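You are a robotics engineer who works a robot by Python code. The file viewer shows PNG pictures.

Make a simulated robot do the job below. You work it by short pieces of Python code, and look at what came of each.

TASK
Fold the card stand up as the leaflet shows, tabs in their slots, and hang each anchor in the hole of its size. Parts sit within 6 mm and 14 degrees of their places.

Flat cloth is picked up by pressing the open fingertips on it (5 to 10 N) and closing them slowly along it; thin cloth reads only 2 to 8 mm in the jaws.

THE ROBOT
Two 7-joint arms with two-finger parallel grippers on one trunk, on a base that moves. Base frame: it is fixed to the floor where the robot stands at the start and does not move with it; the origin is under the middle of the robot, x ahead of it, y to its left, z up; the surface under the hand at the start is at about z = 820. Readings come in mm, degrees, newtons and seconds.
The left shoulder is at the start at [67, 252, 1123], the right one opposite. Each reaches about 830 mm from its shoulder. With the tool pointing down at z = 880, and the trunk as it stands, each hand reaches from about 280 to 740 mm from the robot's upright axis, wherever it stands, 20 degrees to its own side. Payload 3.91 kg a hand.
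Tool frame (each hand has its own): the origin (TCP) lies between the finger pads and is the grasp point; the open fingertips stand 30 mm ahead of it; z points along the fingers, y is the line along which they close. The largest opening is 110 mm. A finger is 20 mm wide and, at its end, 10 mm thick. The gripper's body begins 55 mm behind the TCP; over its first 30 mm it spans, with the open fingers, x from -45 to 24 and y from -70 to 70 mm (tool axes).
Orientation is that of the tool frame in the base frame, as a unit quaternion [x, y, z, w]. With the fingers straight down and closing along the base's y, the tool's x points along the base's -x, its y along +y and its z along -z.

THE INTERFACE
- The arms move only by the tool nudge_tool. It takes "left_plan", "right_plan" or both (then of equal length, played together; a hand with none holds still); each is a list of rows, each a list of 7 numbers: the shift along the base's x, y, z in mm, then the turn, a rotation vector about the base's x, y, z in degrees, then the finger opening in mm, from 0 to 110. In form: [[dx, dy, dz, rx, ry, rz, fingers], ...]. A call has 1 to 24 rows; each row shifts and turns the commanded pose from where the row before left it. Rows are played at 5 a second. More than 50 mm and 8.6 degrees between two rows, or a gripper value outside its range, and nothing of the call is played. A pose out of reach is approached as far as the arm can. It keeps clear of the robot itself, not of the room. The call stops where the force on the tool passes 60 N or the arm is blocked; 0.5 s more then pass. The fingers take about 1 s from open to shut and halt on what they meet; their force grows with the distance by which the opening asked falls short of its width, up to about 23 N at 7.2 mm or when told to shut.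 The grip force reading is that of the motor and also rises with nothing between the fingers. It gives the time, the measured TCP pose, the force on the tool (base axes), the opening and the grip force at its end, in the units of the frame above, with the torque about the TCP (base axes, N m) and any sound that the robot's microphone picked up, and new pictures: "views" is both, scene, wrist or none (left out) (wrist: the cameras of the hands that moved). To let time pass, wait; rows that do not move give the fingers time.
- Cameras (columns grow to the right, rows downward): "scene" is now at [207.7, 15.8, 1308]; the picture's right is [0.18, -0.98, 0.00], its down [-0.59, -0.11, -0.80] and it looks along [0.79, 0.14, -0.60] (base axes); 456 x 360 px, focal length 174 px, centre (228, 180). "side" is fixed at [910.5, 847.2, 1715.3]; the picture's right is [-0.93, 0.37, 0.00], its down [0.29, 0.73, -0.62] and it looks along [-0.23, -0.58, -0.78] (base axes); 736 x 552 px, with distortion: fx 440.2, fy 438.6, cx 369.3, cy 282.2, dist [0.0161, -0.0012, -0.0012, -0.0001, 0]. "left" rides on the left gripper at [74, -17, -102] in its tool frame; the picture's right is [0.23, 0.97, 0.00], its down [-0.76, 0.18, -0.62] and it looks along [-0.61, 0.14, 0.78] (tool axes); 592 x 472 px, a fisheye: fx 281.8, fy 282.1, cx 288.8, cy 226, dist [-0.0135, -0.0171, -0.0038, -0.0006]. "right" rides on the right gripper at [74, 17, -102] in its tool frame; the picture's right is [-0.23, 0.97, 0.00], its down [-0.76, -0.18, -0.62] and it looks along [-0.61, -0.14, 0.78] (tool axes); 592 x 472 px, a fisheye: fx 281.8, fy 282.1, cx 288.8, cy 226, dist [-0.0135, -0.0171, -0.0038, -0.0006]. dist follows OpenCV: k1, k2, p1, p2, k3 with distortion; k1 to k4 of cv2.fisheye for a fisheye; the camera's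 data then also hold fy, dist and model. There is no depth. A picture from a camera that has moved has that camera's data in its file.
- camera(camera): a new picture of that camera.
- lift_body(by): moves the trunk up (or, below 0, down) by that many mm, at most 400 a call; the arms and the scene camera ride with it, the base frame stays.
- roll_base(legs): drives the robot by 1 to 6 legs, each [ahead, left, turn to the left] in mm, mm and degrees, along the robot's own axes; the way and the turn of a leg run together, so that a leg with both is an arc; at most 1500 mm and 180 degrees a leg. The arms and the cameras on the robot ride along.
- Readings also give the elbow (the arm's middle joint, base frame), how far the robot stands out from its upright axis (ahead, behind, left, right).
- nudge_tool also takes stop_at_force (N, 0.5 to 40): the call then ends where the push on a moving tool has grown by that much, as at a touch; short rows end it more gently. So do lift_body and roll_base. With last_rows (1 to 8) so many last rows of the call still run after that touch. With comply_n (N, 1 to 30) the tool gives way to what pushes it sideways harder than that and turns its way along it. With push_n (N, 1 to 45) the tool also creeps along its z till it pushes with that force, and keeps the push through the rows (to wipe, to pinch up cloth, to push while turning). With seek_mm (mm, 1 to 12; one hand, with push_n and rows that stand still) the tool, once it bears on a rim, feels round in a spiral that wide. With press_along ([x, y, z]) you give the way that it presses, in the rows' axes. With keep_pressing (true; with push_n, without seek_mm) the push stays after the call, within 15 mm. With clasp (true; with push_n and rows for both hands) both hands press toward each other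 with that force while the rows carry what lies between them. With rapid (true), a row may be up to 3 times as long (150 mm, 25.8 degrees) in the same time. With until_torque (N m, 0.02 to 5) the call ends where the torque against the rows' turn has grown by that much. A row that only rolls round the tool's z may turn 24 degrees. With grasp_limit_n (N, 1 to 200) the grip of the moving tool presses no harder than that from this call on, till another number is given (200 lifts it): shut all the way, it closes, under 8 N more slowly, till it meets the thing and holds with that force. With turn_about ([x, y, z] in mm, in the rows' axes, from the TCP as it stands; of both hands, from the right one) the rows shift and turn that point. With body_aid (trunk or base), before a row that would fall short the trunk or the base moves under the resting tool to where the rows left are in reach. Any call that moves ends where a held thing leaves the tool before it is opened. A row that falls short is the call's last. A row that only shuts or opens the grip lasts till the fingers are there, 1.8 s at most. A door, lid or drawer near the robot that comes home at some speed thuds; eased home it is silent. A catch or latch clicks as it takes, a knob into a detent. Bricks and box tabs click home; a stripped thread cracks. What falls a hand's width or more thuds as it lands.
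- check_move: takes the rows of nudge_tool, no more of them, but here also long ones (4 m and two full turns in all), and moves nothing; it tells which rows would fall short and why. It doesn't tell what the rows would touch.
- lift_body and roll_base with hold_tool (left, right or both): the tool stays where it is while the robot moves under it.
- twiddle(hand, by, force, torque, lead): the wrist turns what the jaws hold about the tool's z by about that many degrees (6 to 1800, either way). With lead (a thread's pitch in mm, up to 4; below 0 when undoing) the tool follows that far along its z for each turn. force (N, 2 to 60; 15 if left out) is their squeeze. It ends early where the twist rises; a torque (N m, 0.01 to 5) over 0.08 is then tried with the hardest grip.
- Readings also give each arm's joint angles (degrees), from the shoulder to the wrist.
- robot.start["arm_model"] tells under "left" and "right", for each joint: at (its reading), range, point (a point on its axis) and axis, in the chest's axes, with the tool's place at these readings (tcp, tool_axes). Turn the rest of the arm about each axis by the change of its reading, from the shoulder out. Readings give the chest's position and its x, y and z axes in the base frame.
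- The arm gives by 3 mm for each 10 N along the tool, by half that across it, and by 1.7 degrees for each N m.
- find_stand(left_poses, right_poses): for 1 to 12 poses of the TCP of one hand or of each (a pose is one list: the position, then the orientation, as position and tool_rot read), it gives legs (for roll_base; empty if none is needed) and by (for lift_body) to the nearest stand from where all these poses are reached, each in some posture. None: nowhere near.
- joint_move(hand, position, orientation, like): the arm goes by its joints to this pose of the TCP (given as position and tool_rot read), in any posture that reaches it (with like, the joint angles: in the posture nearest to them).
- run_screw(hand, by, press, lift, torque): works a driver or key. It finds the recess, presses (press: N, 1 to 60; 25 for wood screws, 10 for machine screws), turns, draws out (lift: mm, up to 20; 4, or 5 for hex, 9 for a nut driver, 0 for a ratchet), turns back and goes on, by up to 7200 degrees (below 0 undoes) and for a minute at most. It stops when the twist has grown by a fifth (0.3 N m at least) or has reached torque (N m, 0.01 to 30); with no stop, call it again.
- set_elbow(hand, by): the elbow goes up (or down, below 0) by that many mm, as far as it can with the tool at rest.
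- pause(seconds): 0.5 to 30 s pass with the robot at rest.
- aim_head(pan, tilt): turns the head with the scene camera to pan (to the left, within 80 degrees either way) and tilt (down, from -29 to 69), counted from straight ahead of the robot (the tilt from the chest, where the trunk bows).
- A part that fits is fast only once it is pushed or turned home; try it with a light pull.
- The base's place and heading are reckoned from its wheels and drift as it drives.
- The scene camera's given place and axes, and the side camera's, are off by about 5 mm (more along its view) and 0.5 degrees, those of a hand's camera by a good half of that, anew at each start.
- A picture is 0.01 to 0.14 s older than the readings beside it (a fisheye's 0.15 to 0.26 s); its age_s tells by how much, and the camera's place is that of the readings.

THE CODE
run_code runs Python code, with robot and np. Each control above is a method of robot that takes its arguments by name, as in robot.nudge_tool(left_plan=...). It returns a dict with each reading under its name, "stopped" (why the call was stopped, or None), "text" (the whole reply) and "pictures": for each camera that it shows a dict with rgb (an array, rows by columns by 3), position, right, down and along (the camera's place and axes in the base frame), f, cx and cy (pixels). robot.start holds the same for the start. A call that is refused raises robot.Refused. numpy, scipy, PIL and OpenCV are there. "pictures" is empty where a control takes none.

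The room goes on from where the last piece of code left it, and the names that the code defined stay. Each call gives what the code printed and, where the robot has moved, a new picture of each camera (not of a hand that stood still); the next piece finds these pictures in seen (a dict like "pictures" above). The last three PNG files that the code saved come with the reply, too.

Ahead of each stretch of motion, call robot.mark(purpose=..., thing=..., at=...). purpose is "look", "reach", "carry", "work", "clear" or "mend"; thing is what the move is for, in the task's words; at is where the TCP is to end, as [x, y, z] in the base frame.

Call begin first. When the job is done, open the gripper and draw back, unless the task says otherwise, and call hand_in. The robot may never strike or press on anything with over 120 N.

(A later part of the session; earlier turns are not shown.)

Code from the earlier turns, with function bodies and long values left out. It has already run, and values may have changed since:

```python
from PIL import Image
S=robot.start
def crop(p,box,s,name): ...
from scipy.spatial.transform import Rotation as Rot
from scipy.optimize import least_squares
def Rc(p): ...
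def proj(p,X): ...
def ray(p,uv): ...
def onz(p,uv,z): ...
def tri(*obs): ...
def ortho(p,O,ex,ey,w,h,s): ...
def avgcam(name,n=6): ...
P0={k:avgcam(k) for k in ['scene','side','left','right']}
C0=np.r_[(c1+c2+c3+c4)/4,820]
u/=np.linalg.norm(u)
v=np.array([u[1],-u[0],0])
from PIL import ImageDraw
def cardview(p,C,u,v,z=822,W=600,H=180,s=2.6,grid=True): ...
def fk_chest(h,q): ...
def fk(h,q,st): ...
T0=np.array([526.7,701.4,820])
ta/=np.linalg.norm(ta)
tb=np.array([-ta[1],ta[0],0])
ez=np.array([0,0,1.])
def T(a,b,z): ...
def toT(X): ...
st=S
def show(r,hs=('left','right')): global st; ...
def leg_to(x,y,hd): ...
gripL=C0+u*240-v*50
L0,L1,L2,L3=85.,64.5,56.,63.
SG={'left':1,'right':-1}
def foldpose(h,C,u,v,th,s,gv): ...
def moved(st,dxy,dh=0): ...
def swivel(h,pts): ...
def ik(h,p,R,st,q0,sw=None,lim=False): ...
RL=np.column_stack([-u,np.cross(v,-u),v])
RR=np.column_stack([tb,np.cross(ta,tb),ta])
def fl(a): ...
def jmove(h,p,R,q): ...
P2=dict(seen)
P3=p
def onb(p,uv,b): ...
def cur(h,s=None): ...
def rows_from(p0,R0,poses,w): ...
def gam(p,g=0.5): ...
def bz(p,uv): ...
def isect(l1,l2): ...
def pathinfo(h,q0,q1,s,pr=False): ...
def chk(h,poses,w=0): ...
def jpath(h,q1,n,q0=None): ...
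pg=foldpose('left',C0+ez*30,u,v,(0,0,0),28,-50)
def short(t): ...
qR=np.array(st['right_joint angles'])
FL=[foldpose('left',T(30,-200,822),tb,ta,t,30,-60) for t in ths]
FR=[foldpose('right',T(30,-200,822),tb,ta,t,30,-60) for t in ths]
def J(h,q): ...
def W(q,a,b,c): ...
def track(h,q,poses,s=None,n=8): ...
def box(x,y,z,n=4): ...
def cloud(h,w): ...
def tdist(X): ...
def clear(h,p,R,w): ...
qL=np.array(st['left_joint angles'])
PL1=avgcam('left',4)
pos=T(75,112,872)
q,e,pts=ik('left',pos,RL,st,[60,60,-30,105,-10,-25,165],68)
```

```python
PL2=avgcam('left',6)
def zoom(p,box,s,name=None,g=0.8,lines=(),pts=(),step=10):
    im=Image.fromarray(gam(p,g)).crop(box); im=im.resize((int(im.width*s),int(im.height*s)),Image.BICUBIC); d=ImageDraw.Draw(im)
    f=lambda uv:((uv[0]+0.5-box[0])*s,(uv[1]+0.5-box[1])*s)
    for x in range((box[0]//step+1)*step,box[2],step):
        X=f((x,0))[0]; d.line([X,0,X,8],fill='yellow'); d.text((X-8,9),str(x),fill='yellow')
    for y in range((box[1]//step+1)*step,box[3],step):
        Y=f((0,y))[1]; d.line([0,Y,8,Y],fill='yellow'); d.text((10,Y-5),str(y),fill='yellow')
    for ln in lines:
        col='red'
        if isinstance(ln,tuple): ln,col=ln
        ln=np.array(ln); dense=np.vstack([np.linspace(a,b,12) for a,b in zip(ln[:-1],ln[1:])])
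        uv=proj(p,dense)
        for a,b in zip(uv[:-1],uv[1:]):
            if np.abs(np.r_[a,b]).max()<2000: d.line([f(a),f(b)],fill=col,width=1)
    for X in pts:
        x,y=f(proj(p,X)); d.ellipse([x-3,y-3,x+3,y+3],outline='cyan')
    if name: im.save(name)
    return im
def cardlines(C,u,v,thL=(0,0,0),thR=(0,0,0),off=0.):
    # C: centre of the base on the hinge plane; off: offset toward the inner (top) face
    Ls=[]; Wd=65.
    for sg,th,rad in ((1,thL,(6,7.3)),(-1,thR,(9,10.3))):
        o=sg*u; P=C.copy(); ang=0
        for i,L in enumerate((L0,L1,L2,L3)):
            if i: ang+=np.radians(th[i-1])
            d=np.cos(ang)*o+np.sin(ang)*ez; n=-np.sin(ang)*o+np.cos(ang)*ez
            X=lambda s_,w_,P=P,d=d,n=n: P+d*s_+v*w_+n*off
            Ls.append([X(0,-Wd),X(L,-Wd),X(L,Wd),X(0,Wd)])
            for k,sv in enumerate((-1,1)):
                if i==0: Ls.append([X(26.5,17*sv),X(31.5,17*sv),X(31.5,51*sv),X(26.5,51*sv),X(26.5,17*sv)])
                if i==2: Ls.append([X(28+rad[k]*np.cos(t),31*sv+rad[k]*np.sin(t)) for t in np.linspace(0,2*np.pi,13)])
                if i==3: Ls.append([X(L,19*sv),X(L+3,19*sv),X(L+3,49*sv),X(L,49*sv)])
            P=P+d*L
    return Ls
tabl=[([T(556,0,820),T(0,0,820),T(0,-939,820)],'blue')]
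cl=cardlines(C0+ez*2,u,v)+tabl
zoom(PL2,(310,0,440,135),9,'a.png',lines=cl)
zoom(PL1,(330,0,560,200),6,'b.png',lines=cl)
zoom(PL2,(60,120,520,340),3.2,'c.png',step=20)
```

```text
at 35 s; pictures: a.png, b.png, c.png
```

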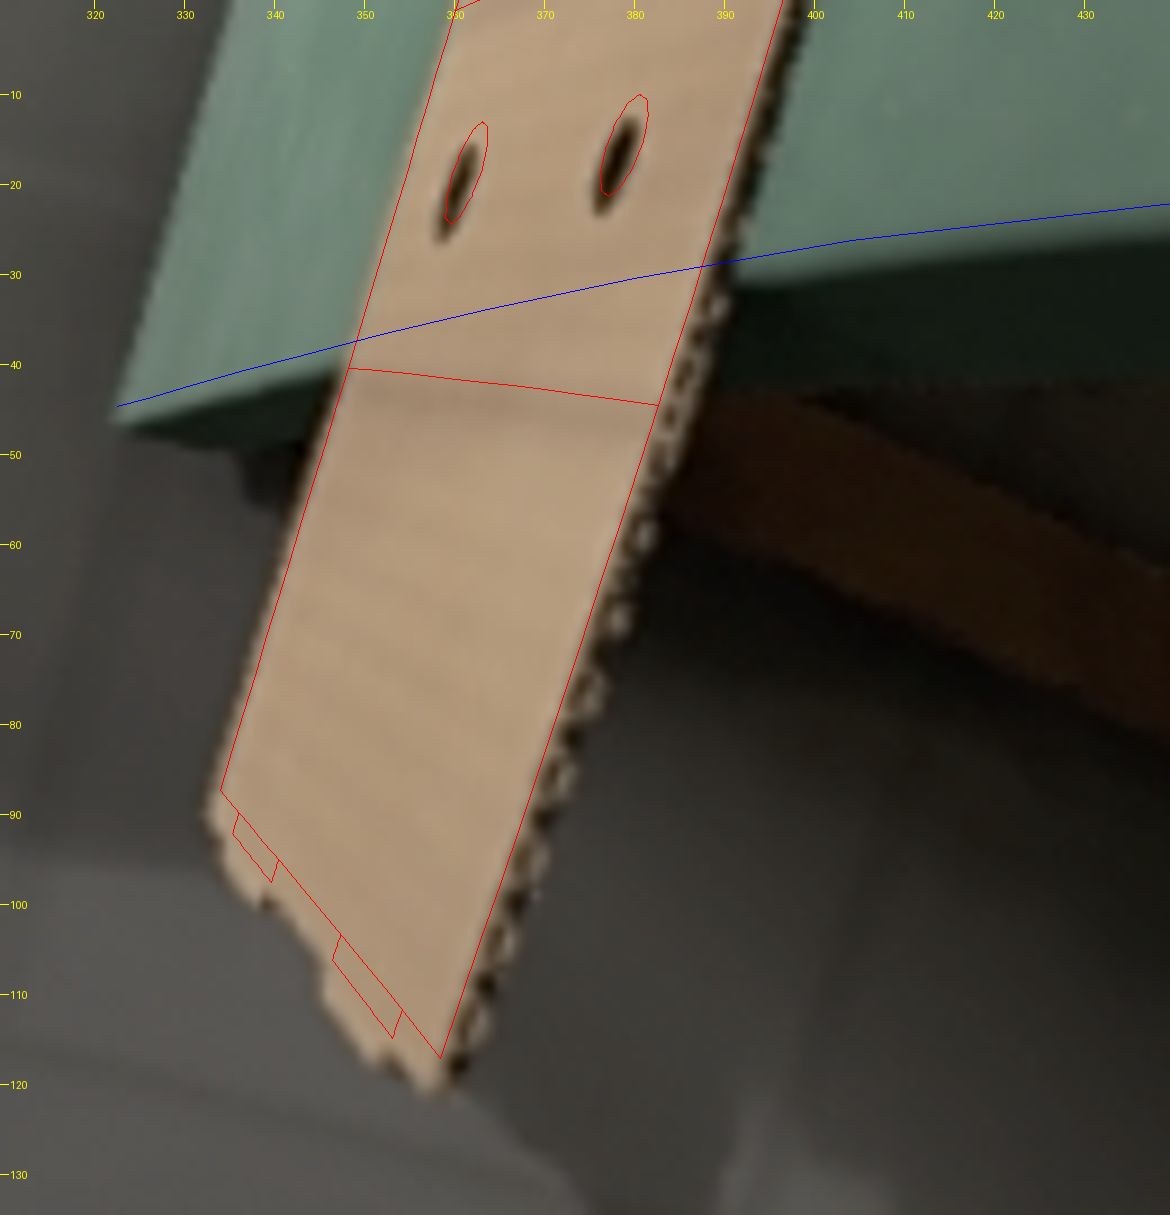

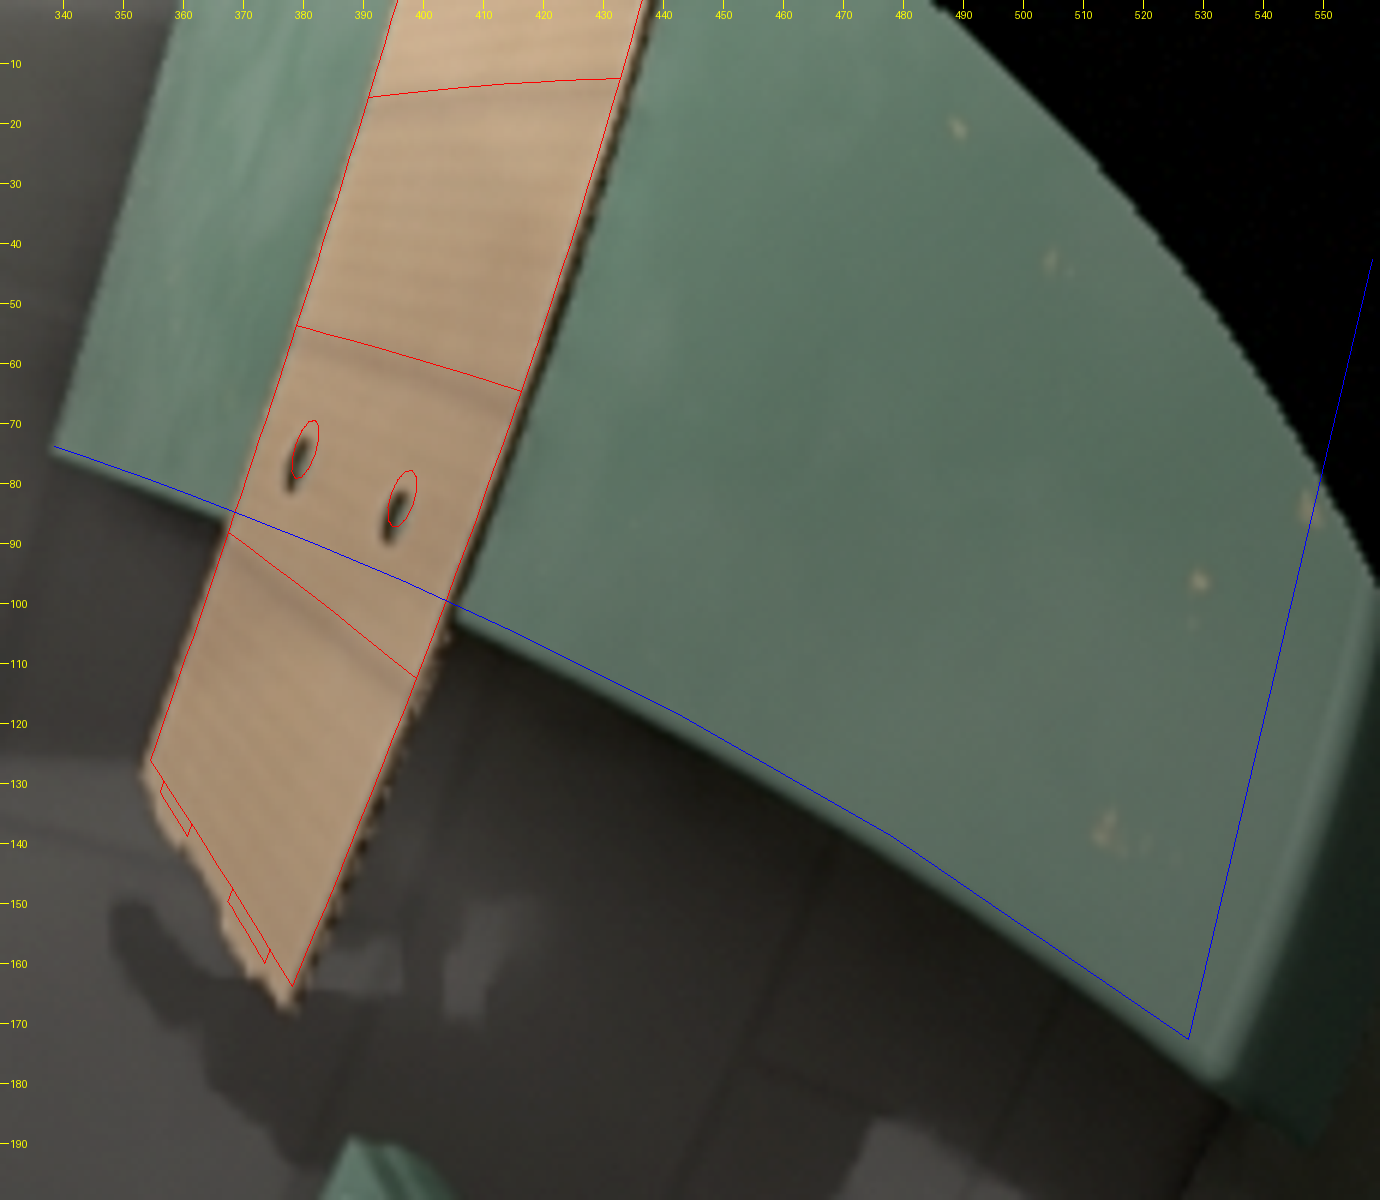

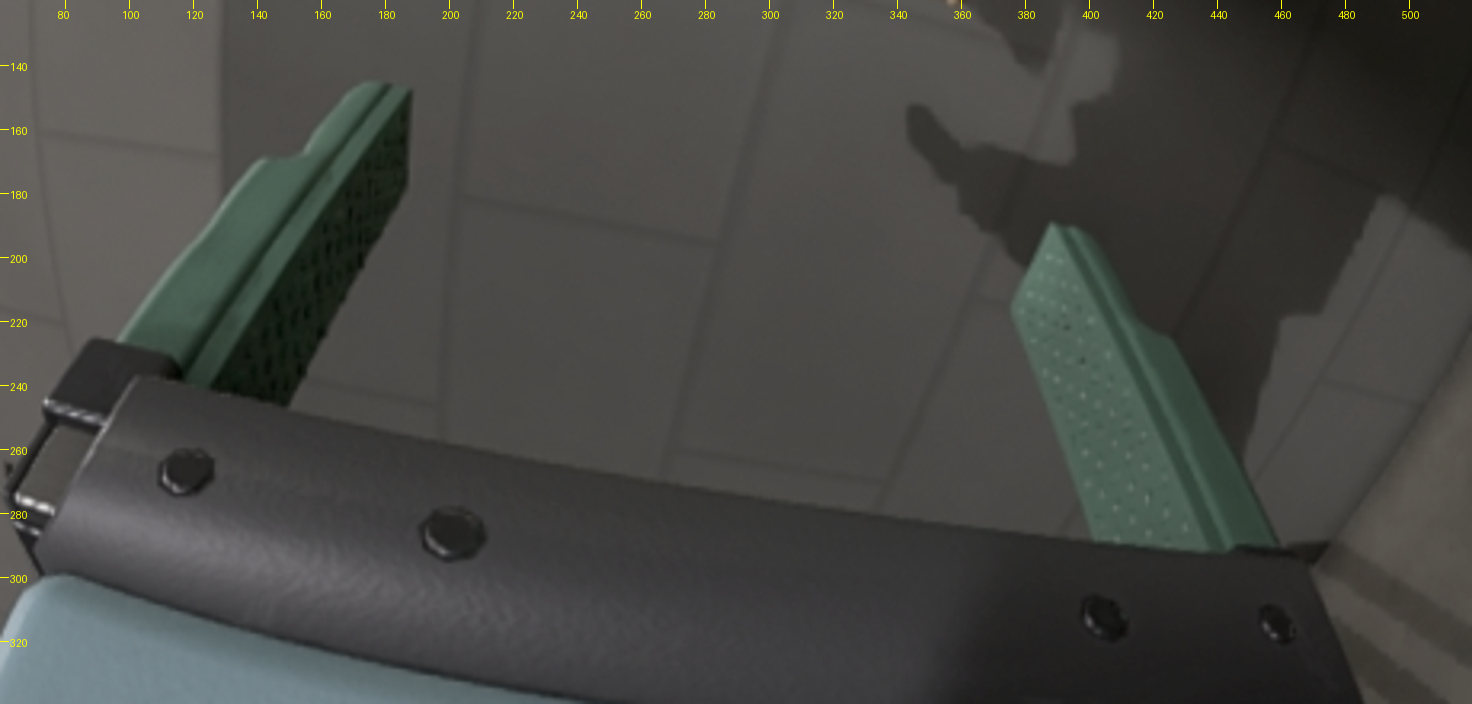

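```python
PR2=avgcam('right',6)
def totool(p,h,s=None):
    pos,R=cur(h,s); q=dict(p); q['position']=R.T@(np.array(p['position'])-pos)
    for k in ('right','down','along'): q[k]=R.T@np.array(p[k])
    return q
CT={'left':totool(PL2,'left'),'right':totool(PR2,'right')}
for h in CT: print(h,CT[h]['position'],Rc(CT[h]).round(4).tolist())
def padlines(w): return [[[10,s*w/2,-50],[10,s*w/2,30],[-10,s*w/2,30],[-10,s*w/2,-50]] for s in (-1,1)]
def hcat(ims,name=None):
    H=max(i.height for i in ims); o=Image.new('RGB',(sum(i.width for i in ims),H)); x=0
    for i in ims: o.paste(i,(x,0)); x+=i.width
    if name: o.save(name)
    return o
hcat([zoom(CT['left'],(105,135,200,255),8,lines=padlines(110),g=0.6),zoom(CT['left'],(365,180,460,300),8,lines=padlines(110),g=0.6)],'a.png')
c_=dict(CT['right']); 
hcat([zoom(c_,(125,180,220,300),8,lines=padlines(110),g=0.5),zoom(c_,(388,138,483,258),8,lines=padlines(110),g=0.5)],'b.png')
```

```text
left [  72.39  -17.53 -103.45] [[0.2293, 0.9734, 0.0008], [-0.7619, 0.18, -0.6222], [-0.6058, 0.1421, 0.7829]]
right [  72.93   17.42 -101.21] [[-0.2262, 0.974, -0.001], [-0.7617, -0.1774, -0.6232], [-0.6073, -0.1402, 0.782]]
at 35 s; pictures: a.png, b.png
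```

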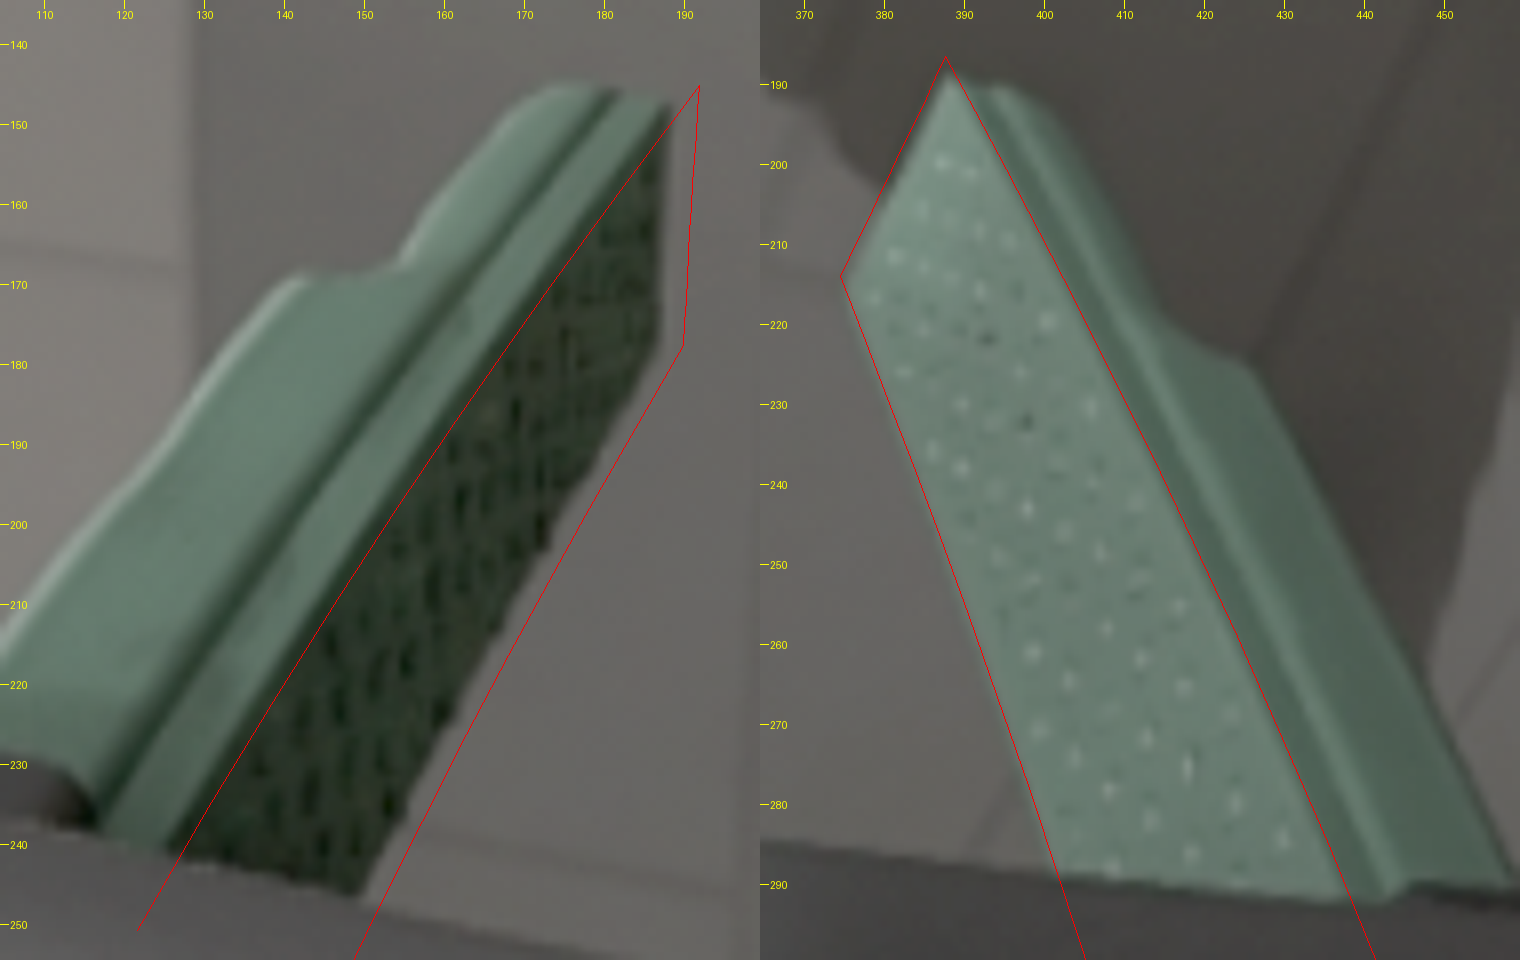

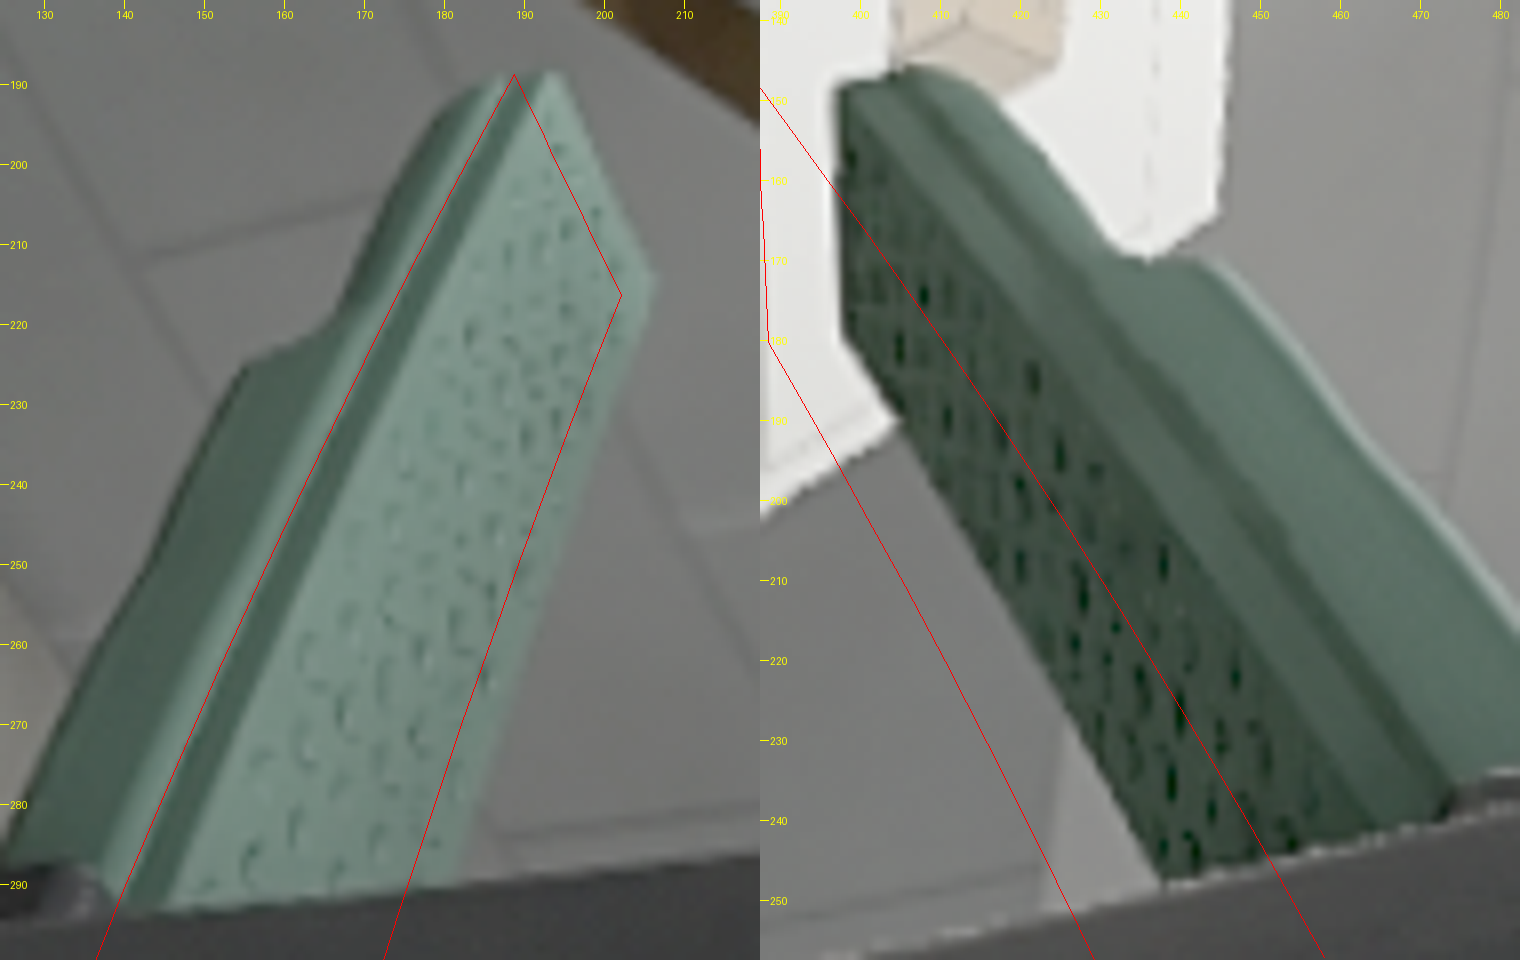

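```python
NOM={}
for h,s_ in (('left',1),('right',-1)):
    a_=np.radians(13.17)*s_; rt=np.array([np.sin(a_),np.cos(a_),0]); rad=np.array([np.cos(a_),-np.sin(a_),0]); t_=np.radians(38.55)
    al=-np.sin(t_)*rad+np.cos(t_)*ez; NOM[h]=(np.array([73.8,-17.3*s_,-102.]),np.array([rt,np.cross(al,rt),al]))
    print(NOM[h][1].round(4).tolist())
def mount(h,x):
    return NOM[h][0]+x[:3], NOM[h][1]@Rot.from_rotvec(x[3:6],degrees=True).as_matrix().T
def withpose(p,pos,Rm):
    q=dict(p); q['position']=pos; q['right'],q['down'],q['along']=Rm; return q
def camtool(p,h):
    R=Rc(p).T@NOM[h][1]; R=Rot.from_matrix(R).as_matrix(); return np.array(p['position'])-R@NOM[h][0],R
def linedist(p,uv,A,B):
    o=np.array(p['position']); n=np.cross(np.array(A)-o,np.array(B)-o); return p['f']*(ray(p,uv)@n)/np.linalg.norm(n)
PK={'left':{(10,-55):((188.4,147.2),(125.2,240.5)),(-10,-55):((187,178.5),(149.5,246)),(10,55):((388,188.3),(437.5,291.5)),(-10,55):((375.3,215.5),(401.3,288.5))},
    'right':{(10,-55):((193.5,187.8),(145,292.5)),(-10,-55):((206.8,215),(182,289.5)),(10,55):((396.5,148),(463,241.5)),(-10,55):((397.7,180),(438,247))}}
def padres(h,x):
    c=withpose(CT[h],*mount(h,x)); e=[]
    for (a,b),(c_,l_) in PK[h].items():
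        e+=list((proj(c,[a,b,30])-c_)/0.7)+[linedist(c,l_,[a,b,30],[a,b,-50])/(0.7 if (h,a,b)!=('right',10,55) else 3)]
    return np.r_[e,x[:3]/2.5,x[3:6]/0.3]
MX={}
for h in PK:
    r_=least_squares(lambda x:padres(h,x),np.zeros(6)); MX[h]=r_.x; print(h,r_.x,r_.fun.round(1))
def fix(p,h):
    pos,R=camtool(p,h); m,Rm=mount(h,MX[h]); return withpose(p,pos+R@m,Rm@R.T)
for h,p in (('left',PL2),('right',PR2)): print(h,camtool(p,h)[0],cur(h)[0],J(h,st[h+'_joint angles'])[0])
print('cmd',T(75,112,872),T(-85,-732,835))
for h in PK: print(camtool(S['pictures'][h],h)[0],camtool(P0[h],h)[0],S[h+'_position'])
a,b=fix(PL2,'left'),fix(PL1,'left')
obs=[(a,(357.5,121.3),(268.5,-65)),(a,(332.3,89.5),(268.5,65)),(a,(377.9,18),(177.5,-31)),(a,(360.3,21),(177.5,31)),
     (b,(377,167.8),(268.5,-65)),(b,(352.8,128.5),(268.5,65)),(b,(395.2,85.5),(177.5,-31)),(b,(378.9,77),(177.5,31))]
def frame(x):
    an=np.radians(x[3]); uu=np.cos(an)*tb-np.sin(an)*ta; vv=np.cos(an)*ta+np.sin(an)*tb; return T(x[0],x[1],x[2]),uu,vv
def f(x):
    C,uu,vv=frame(x); return np.concatenate([proj(p,C+uu*m[0]+vv*m[1])-uv for p,uv,m in obs])
r_=least_squares(f,[228,-194,823,-4.3]); print(r_.x,r_.fun.round(1)); xc=r_.x
for i in range(4): X,e=tri(obs[i][:2],obs[i+4][:2]); print(toT(X),e)
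print('table',toT(onz(b,(532,180),xc[2]-3)),toT(onz(b,(337.5,75.5),xc[2]-3)),toT(onz(b,(558,112),xc[2]-3)))
```

```text
[[0.2278, 0.9737, 0.0], [-0.7615, 0.1782, -0.6232], [-0.6068, 0.142, 0.7821]]
[[-0.2278, 0.9737, 0.0], [-0.7615, -0.1782, -0.6232], [-0.6068, -0.142, 0.7821]]
left [-1.57  0.65  1.72 -0.   -0.09  0.01] [ 0.3 -1.2 -0.7 -0.1  1.2  1.3  0.3 -0.5  0.2 -0.8  0.4 -0.4 -0.6  0.3  0.7 -0.  -0.3  0. ]
right [-2.2  -4.68  3.39 -0.03  0.1  -0.23] [ 0.5 -0.4  0.2  0.5  1.4 -0.3  0.4 -1.8  0.6  0.2 -0.1 -1.6 -0.9 -1.9  1.4 -0.1  0.3 -0.8]
left [636.92 780.43 872.24] [637.6 778.7 872. ] [637.71 780.08 872.69]
right [185.    48.66 836.14] [184.6  49.8 835.8] [185.41  50.35 835.93]
cmd [636.93 778.97 872.  ] [184.37  48.82 835.  ]
[ 470.68  289.82 1131.71] [ 470.68  289.82 1131.71] [471.5, 289.5, 1132.6]
[ 412.83 -130.25 1153.09] [ 412.83 -130.25 1153.09] [412.7, -129.4, 1152.3]
[ 227.91 -189.2   822.56   -4.11] [-0.8  0.2  0.3  0.7 -0.3  0.1 -0.1 -0.1  0.  -0.4  0.7  0.2  0.4 -0.3  0.6 -0.4]
[180.13  82.82 823.01] [0.5, 0.4]
[310.86  73.46 823.73] [0.4, 0.3]
[208.53  -9.59 823.04] [0.4, 0.3]
[270.86 -13.85 822.94] [0.5, 0.4]
table [ -3.39   3.22 819.56] [563.95   7.22 819.56] [ -4.73 -37.93 819.56]
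at 35 s; pictures: none, as the robot has not moved
```

```python
import itertools
def boxlines(pos,R,x,y,z,col='red'):
    c=[np.array(k) for k in itertools.product(x,y,z)]
    return [([pos+R@c[i],pos+R@c[j]],col) for i in range(8) for j in range(i+1,8) if bin(i^j).count('1')==1]
def handlines(h,pos,R):
    s=-SG[h]
    return boxlines(pos,R,(55,105),sorted((s*-3,s*42)),(-140,-90))+boxlines(pos,R,(-27,27),(-70,70),(-110,-55),'yellow')+boxlines(pos,R,(-45,-27),(-22,22),(-105,-55),'cyan')
i1=zoom(P0['scene'],(10,0,170,190),5,lines=handlines('left',*cur('left',S)),g=0.6,step=20)
i2=zoom(P2['scene'],(260,170,420,360),5,lines=handlines('right',*camtool(P2['right'],'right')),g=0.6,step=20)
hcat([i1,i2],'a.png')
sd2=avgcam('side',4)
i1=zoom(sd2,(465,440,665,552),7,'b.png',lines=handlines('left',*cur('left')),g=0.6,step=20)
zoom(P3,(200,180,330,270),10,'c.png',lines=handlines('left',*camtool(P2['left'],'left')),g=0.6,step=20);
```

```text
at 35 s; pictures: a.png, b.png, c.png
```

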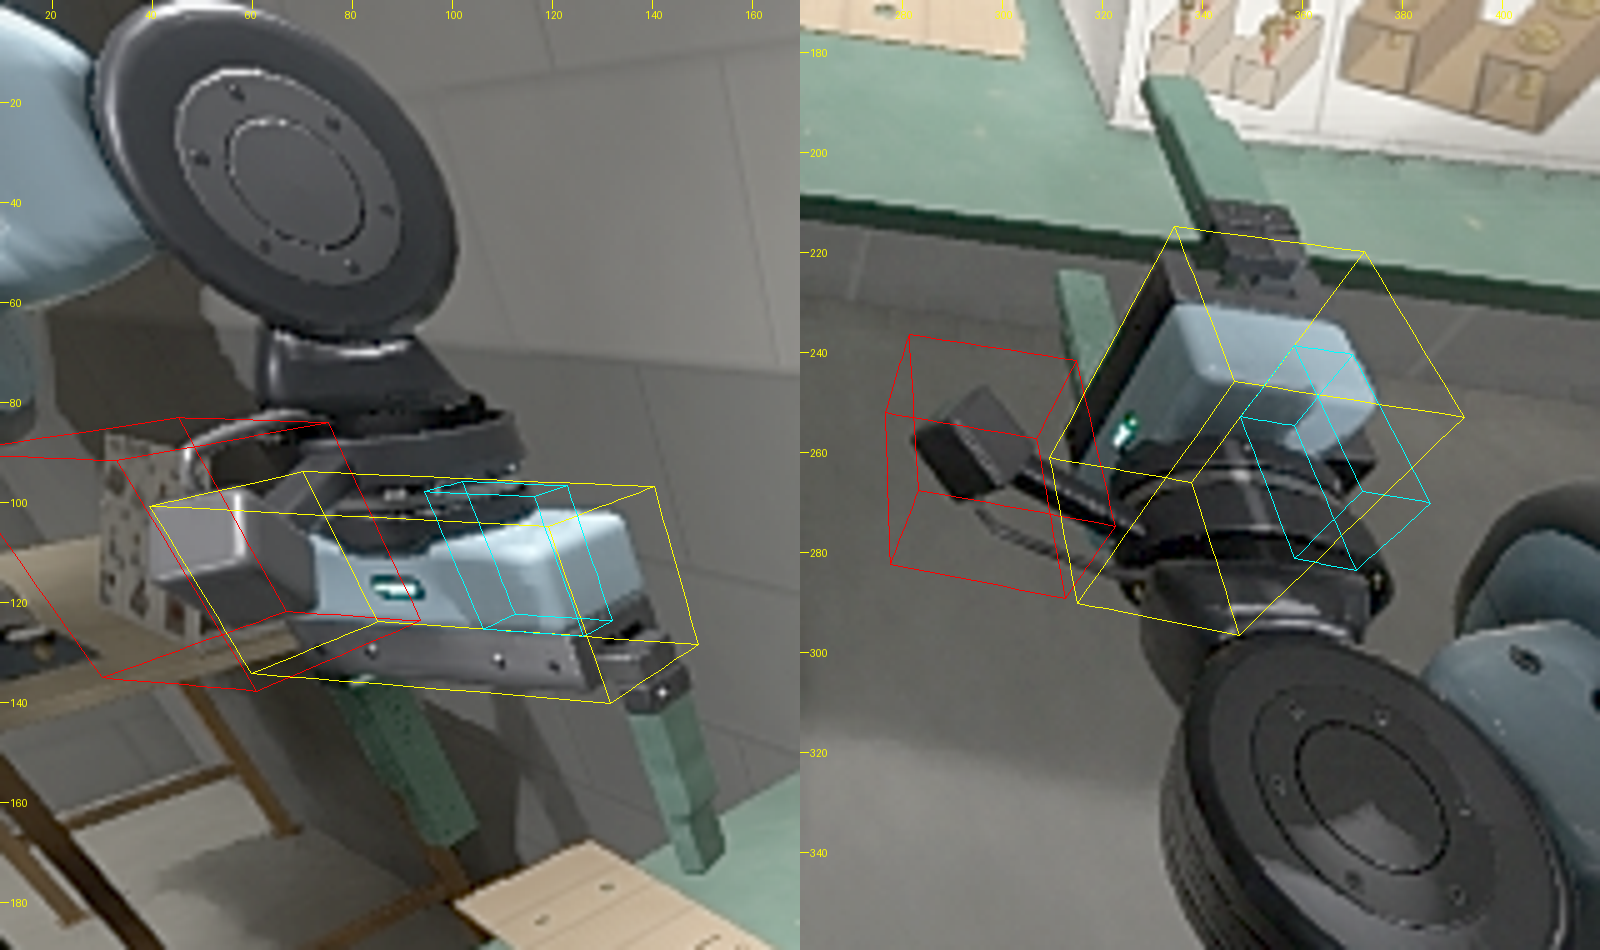

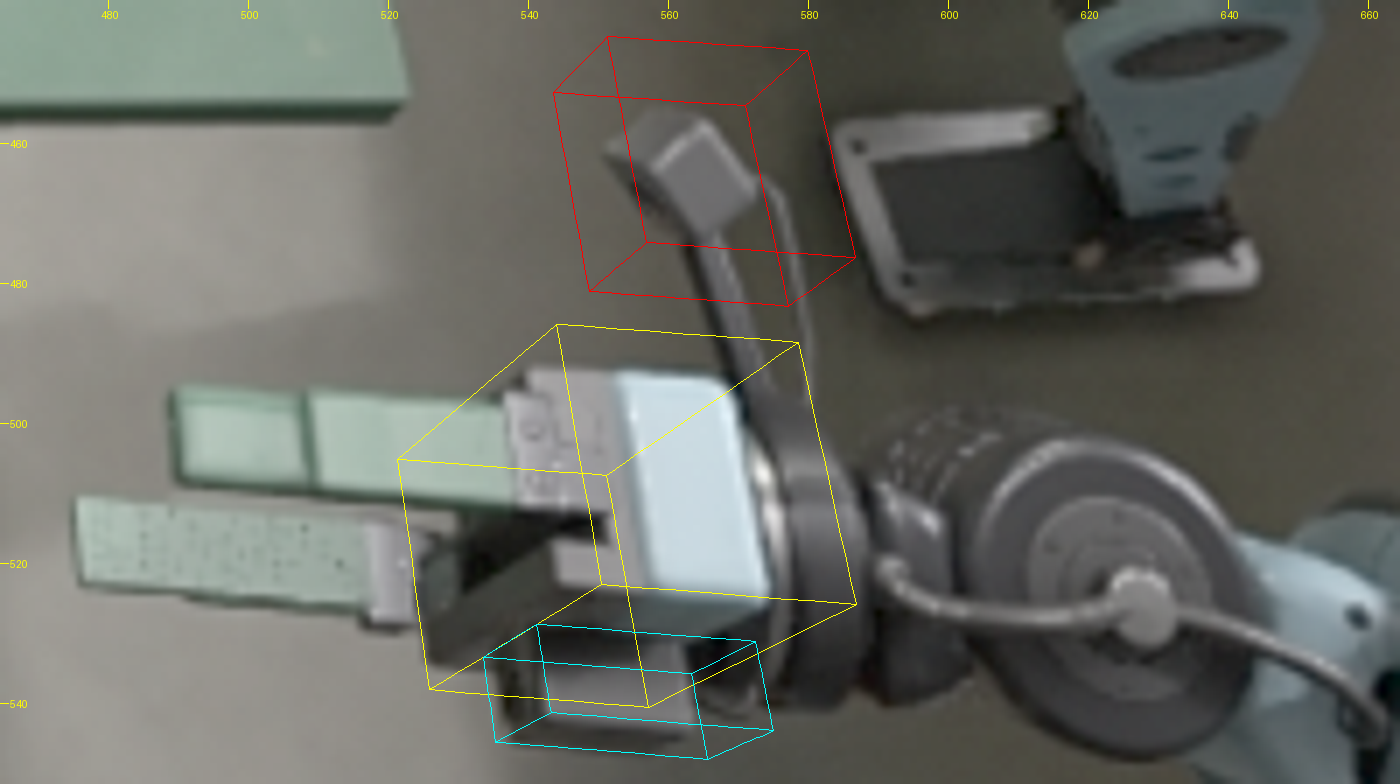

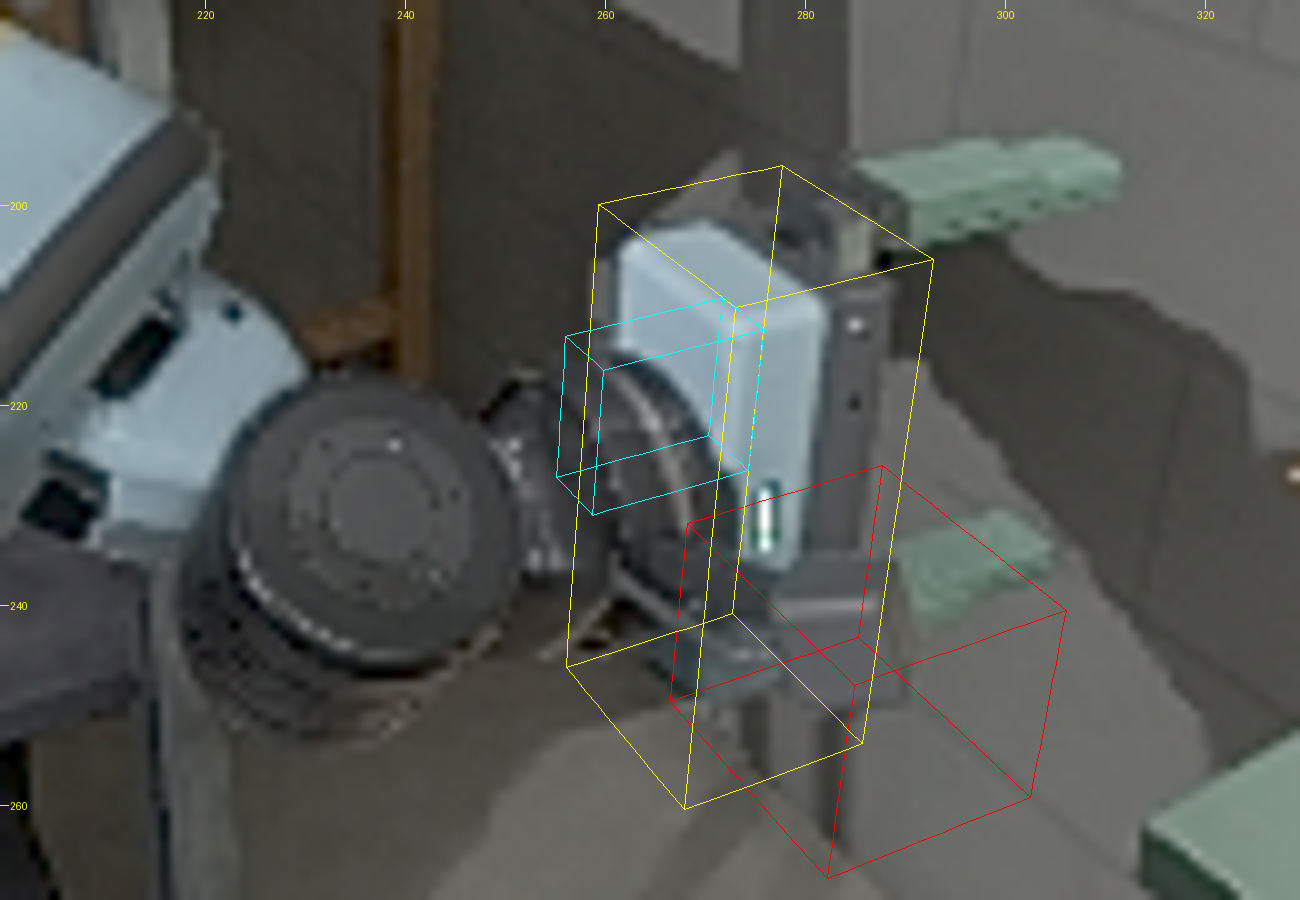

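```python
from scipy.interpolate import PchipInterpolator
from scipy.spatial.transform import Slerp
CMD={'left':(T(75,112,872),RL),'right':(T(-85,-732,835),RR)}; GW={'left':110.,'right':110.}
def through(h,wps,n=None,vmax=32,wmax=7.5,ease=True):
    P=np.array([CMD[h][0]]+[w[0] for w in wps]); Rs=Rot.from_matrix([CMD[h][1]]+[w[1] for w in wps])
    d=[max(np.linalg.norm(P[i+1]-P[i])/vmax,np.degrees((Rs[i+1]*Rs[i].inv()).magnitude())/wmax,1e-3) for i in range(len(wps))]
    t=np.r_[0,np.cumsum(d)]
    if n is None: n=int(np.ceil(t[-1]))+(2 if ease else 0)
    wgt=np.ones(n)
    if ease and n>=4: wgt[0]=0.5; wgt[-1]=0.3; wgt[-2]=0.65
    tt=np.minimum(np.cumsum(wgt)/wgt.sum()*t[-1],t[-1])
    return list(zip(PchipInterpolator(t,(P-T0)@np.array([ta,tb,ez]).T)(tt)@np.array([ta,tb,ez])+T0,Slerp(t,Rs)(tt).as_matrix()))
def go(left=None,right=None,wl=None,wr=None,quiet=False,check=True,**kw):
    a={}; pl={'left':(left,wl),'right':(right,wr)}
    for h,(ps,w) in pl.items():
        if ps is not None: a[h+'_plan']=rows_from(*CMD[h],ps,GW[h] if w is None else w)
    if check:
        t=robot.check_move(**a)['text']
        if t!='every row is in reach': raise RuntimeError(t)
    r=robot.nudge_tool(**a,**kw)
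    for h,(ps,w) in pl.items():
        if ps is not None:
            CMD[h]=ps[-1] if not r['stopped'] else cur(h,r); GW[h]=a[h+'_plan'][-1][6]
    global st; st=r
    if not quiet: brief(r,[h for h in pl if pl[h][0] is not None])
    return r
TB=np.array([ta,tb,ez])
def brief(r,hs=('left','right')):
    print('t',r.get('clock'),'stopped:',r['stopped'],{k:r[k] for k in r if k not in S and k!='pictures'})
    for h in hs:
        p,R=cur(h,r)
        print(' ',h,'T',toT(p).round(1),'err',(TB@(p-CMD[h][0])).round(1),(TB@Rot.from_matrix(R@CMD[h][1].T).as_rotvec(degrees=True)).round(1),'F',(TB@r[h+'_contact_force']).round(1),'M',(TB@r[h+'_moment']).round(2),'w',r[h+'_grip_width'],r[h+'_grasp_force'],'j',np.round(r[h+'_joint angles']),'el',toT(r[h+'_elbow']).round())
Cc,uc,vc=frame(xc); Cc[2]=821.5
pg=foldpose('left',Cc+ez*10,uc,vc,(0,0,0),28,-50); pp=(pg[0]-vc*62+ez*6,pg[1])
ps=through('left',[pp,pg],vmax=20)
print(len(ps),clear('left',*pg,50))
robot.mark(purpose='reach',thing='card stand (left end of the flat card)',at=fl(pg[0]))
r=go(left=ps,wl=np.maximum(110-15*np.arange(1,len(ps)+1),50))
```

```text
10 {'f1': 42, 'f2': 56, 'body': 31, 'mot': 85, 'cam': 8, 'wr': 22, 'j6': 10}
t 37.9 stopped: None {"left joints allow a turn about the tool's z of": [360.0, -160.0]}
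  left T [195.   54.7 832.2] err [-0.3  0.4  0.7] [ 0.1 -0.2 -0.2] F [-0.2  0.5  0.1] M [-0.04  0.   -0.02] w 50.2 0.1 j [ 78.  34. -32.  73.  -6. -14. 141.] el [-299.  127.  806.]
at 38 s; pictures: scene, left, side
```

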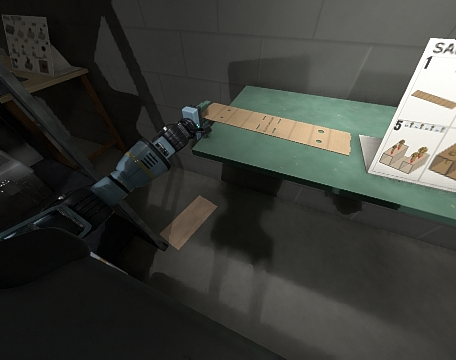

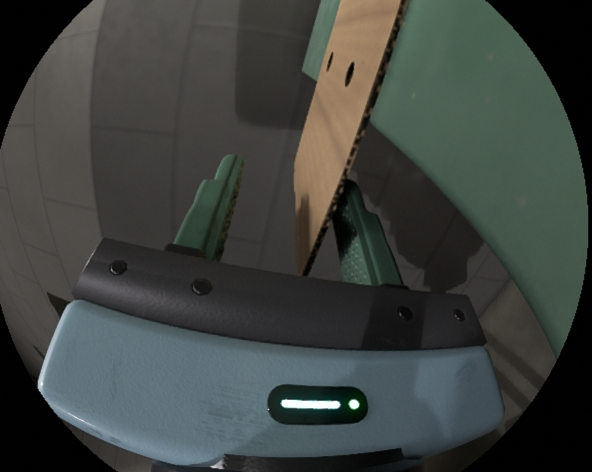

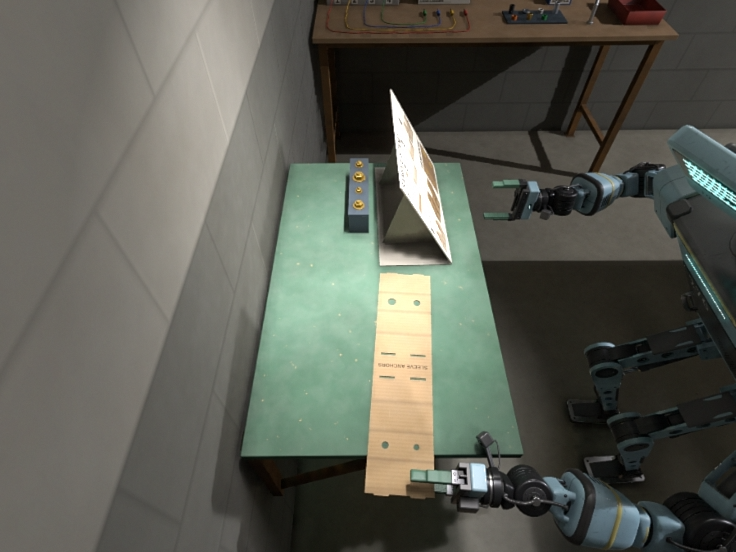

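```python
PL3=avgcam('left',4)
robot.mark(purpose='reach',thing='card stand (left end of the flat card)',at=fl(pg[0]))
r=go(left=[CMD['left']]*5,wl=[32,22,13,0,0],check=False)
PL4=avgcam('left',4)
i1=zoom(fix(PL3,'left'),(270,0,430,290),4.5,lines=cardlines(Cc,uc,vc,off=1.5),step=20)
i2=zoom(fix(PL4,'left'),(250,0,410,290),4.5,lines=cardlines(Cc+ez*10,uc,vc,off=1.5),step=20)
hcat([i1,i2],'a.png')
Image.fromarray(np.vstack([cardview(p,C0,u,v) for p in (P0['side'],avgcam('side',3))])).save('b.png')
```

```text
t 39.8 stopped: None {'left_mean force': [-0.08, -0.05, -0.17], 'right_mean force': [-0.07, 0.14, 0.09], "left joints allow a turn about the tool's z of": [360.0, -160.0]}
  left T [195.   54.6 831.8] err [-0.3  0.3  0.3] [ 0.2 -0.1 -0.3] F [-0.5 -1.2  0.3] M [0.01 0.   0.04] w 2.2 23.4 j [ 78.  34. -32.  73.  -6. -14. 141.] el [-299.  127.  806.]
at 40 s; pictures: scene, left, side, a.png, b.png
```

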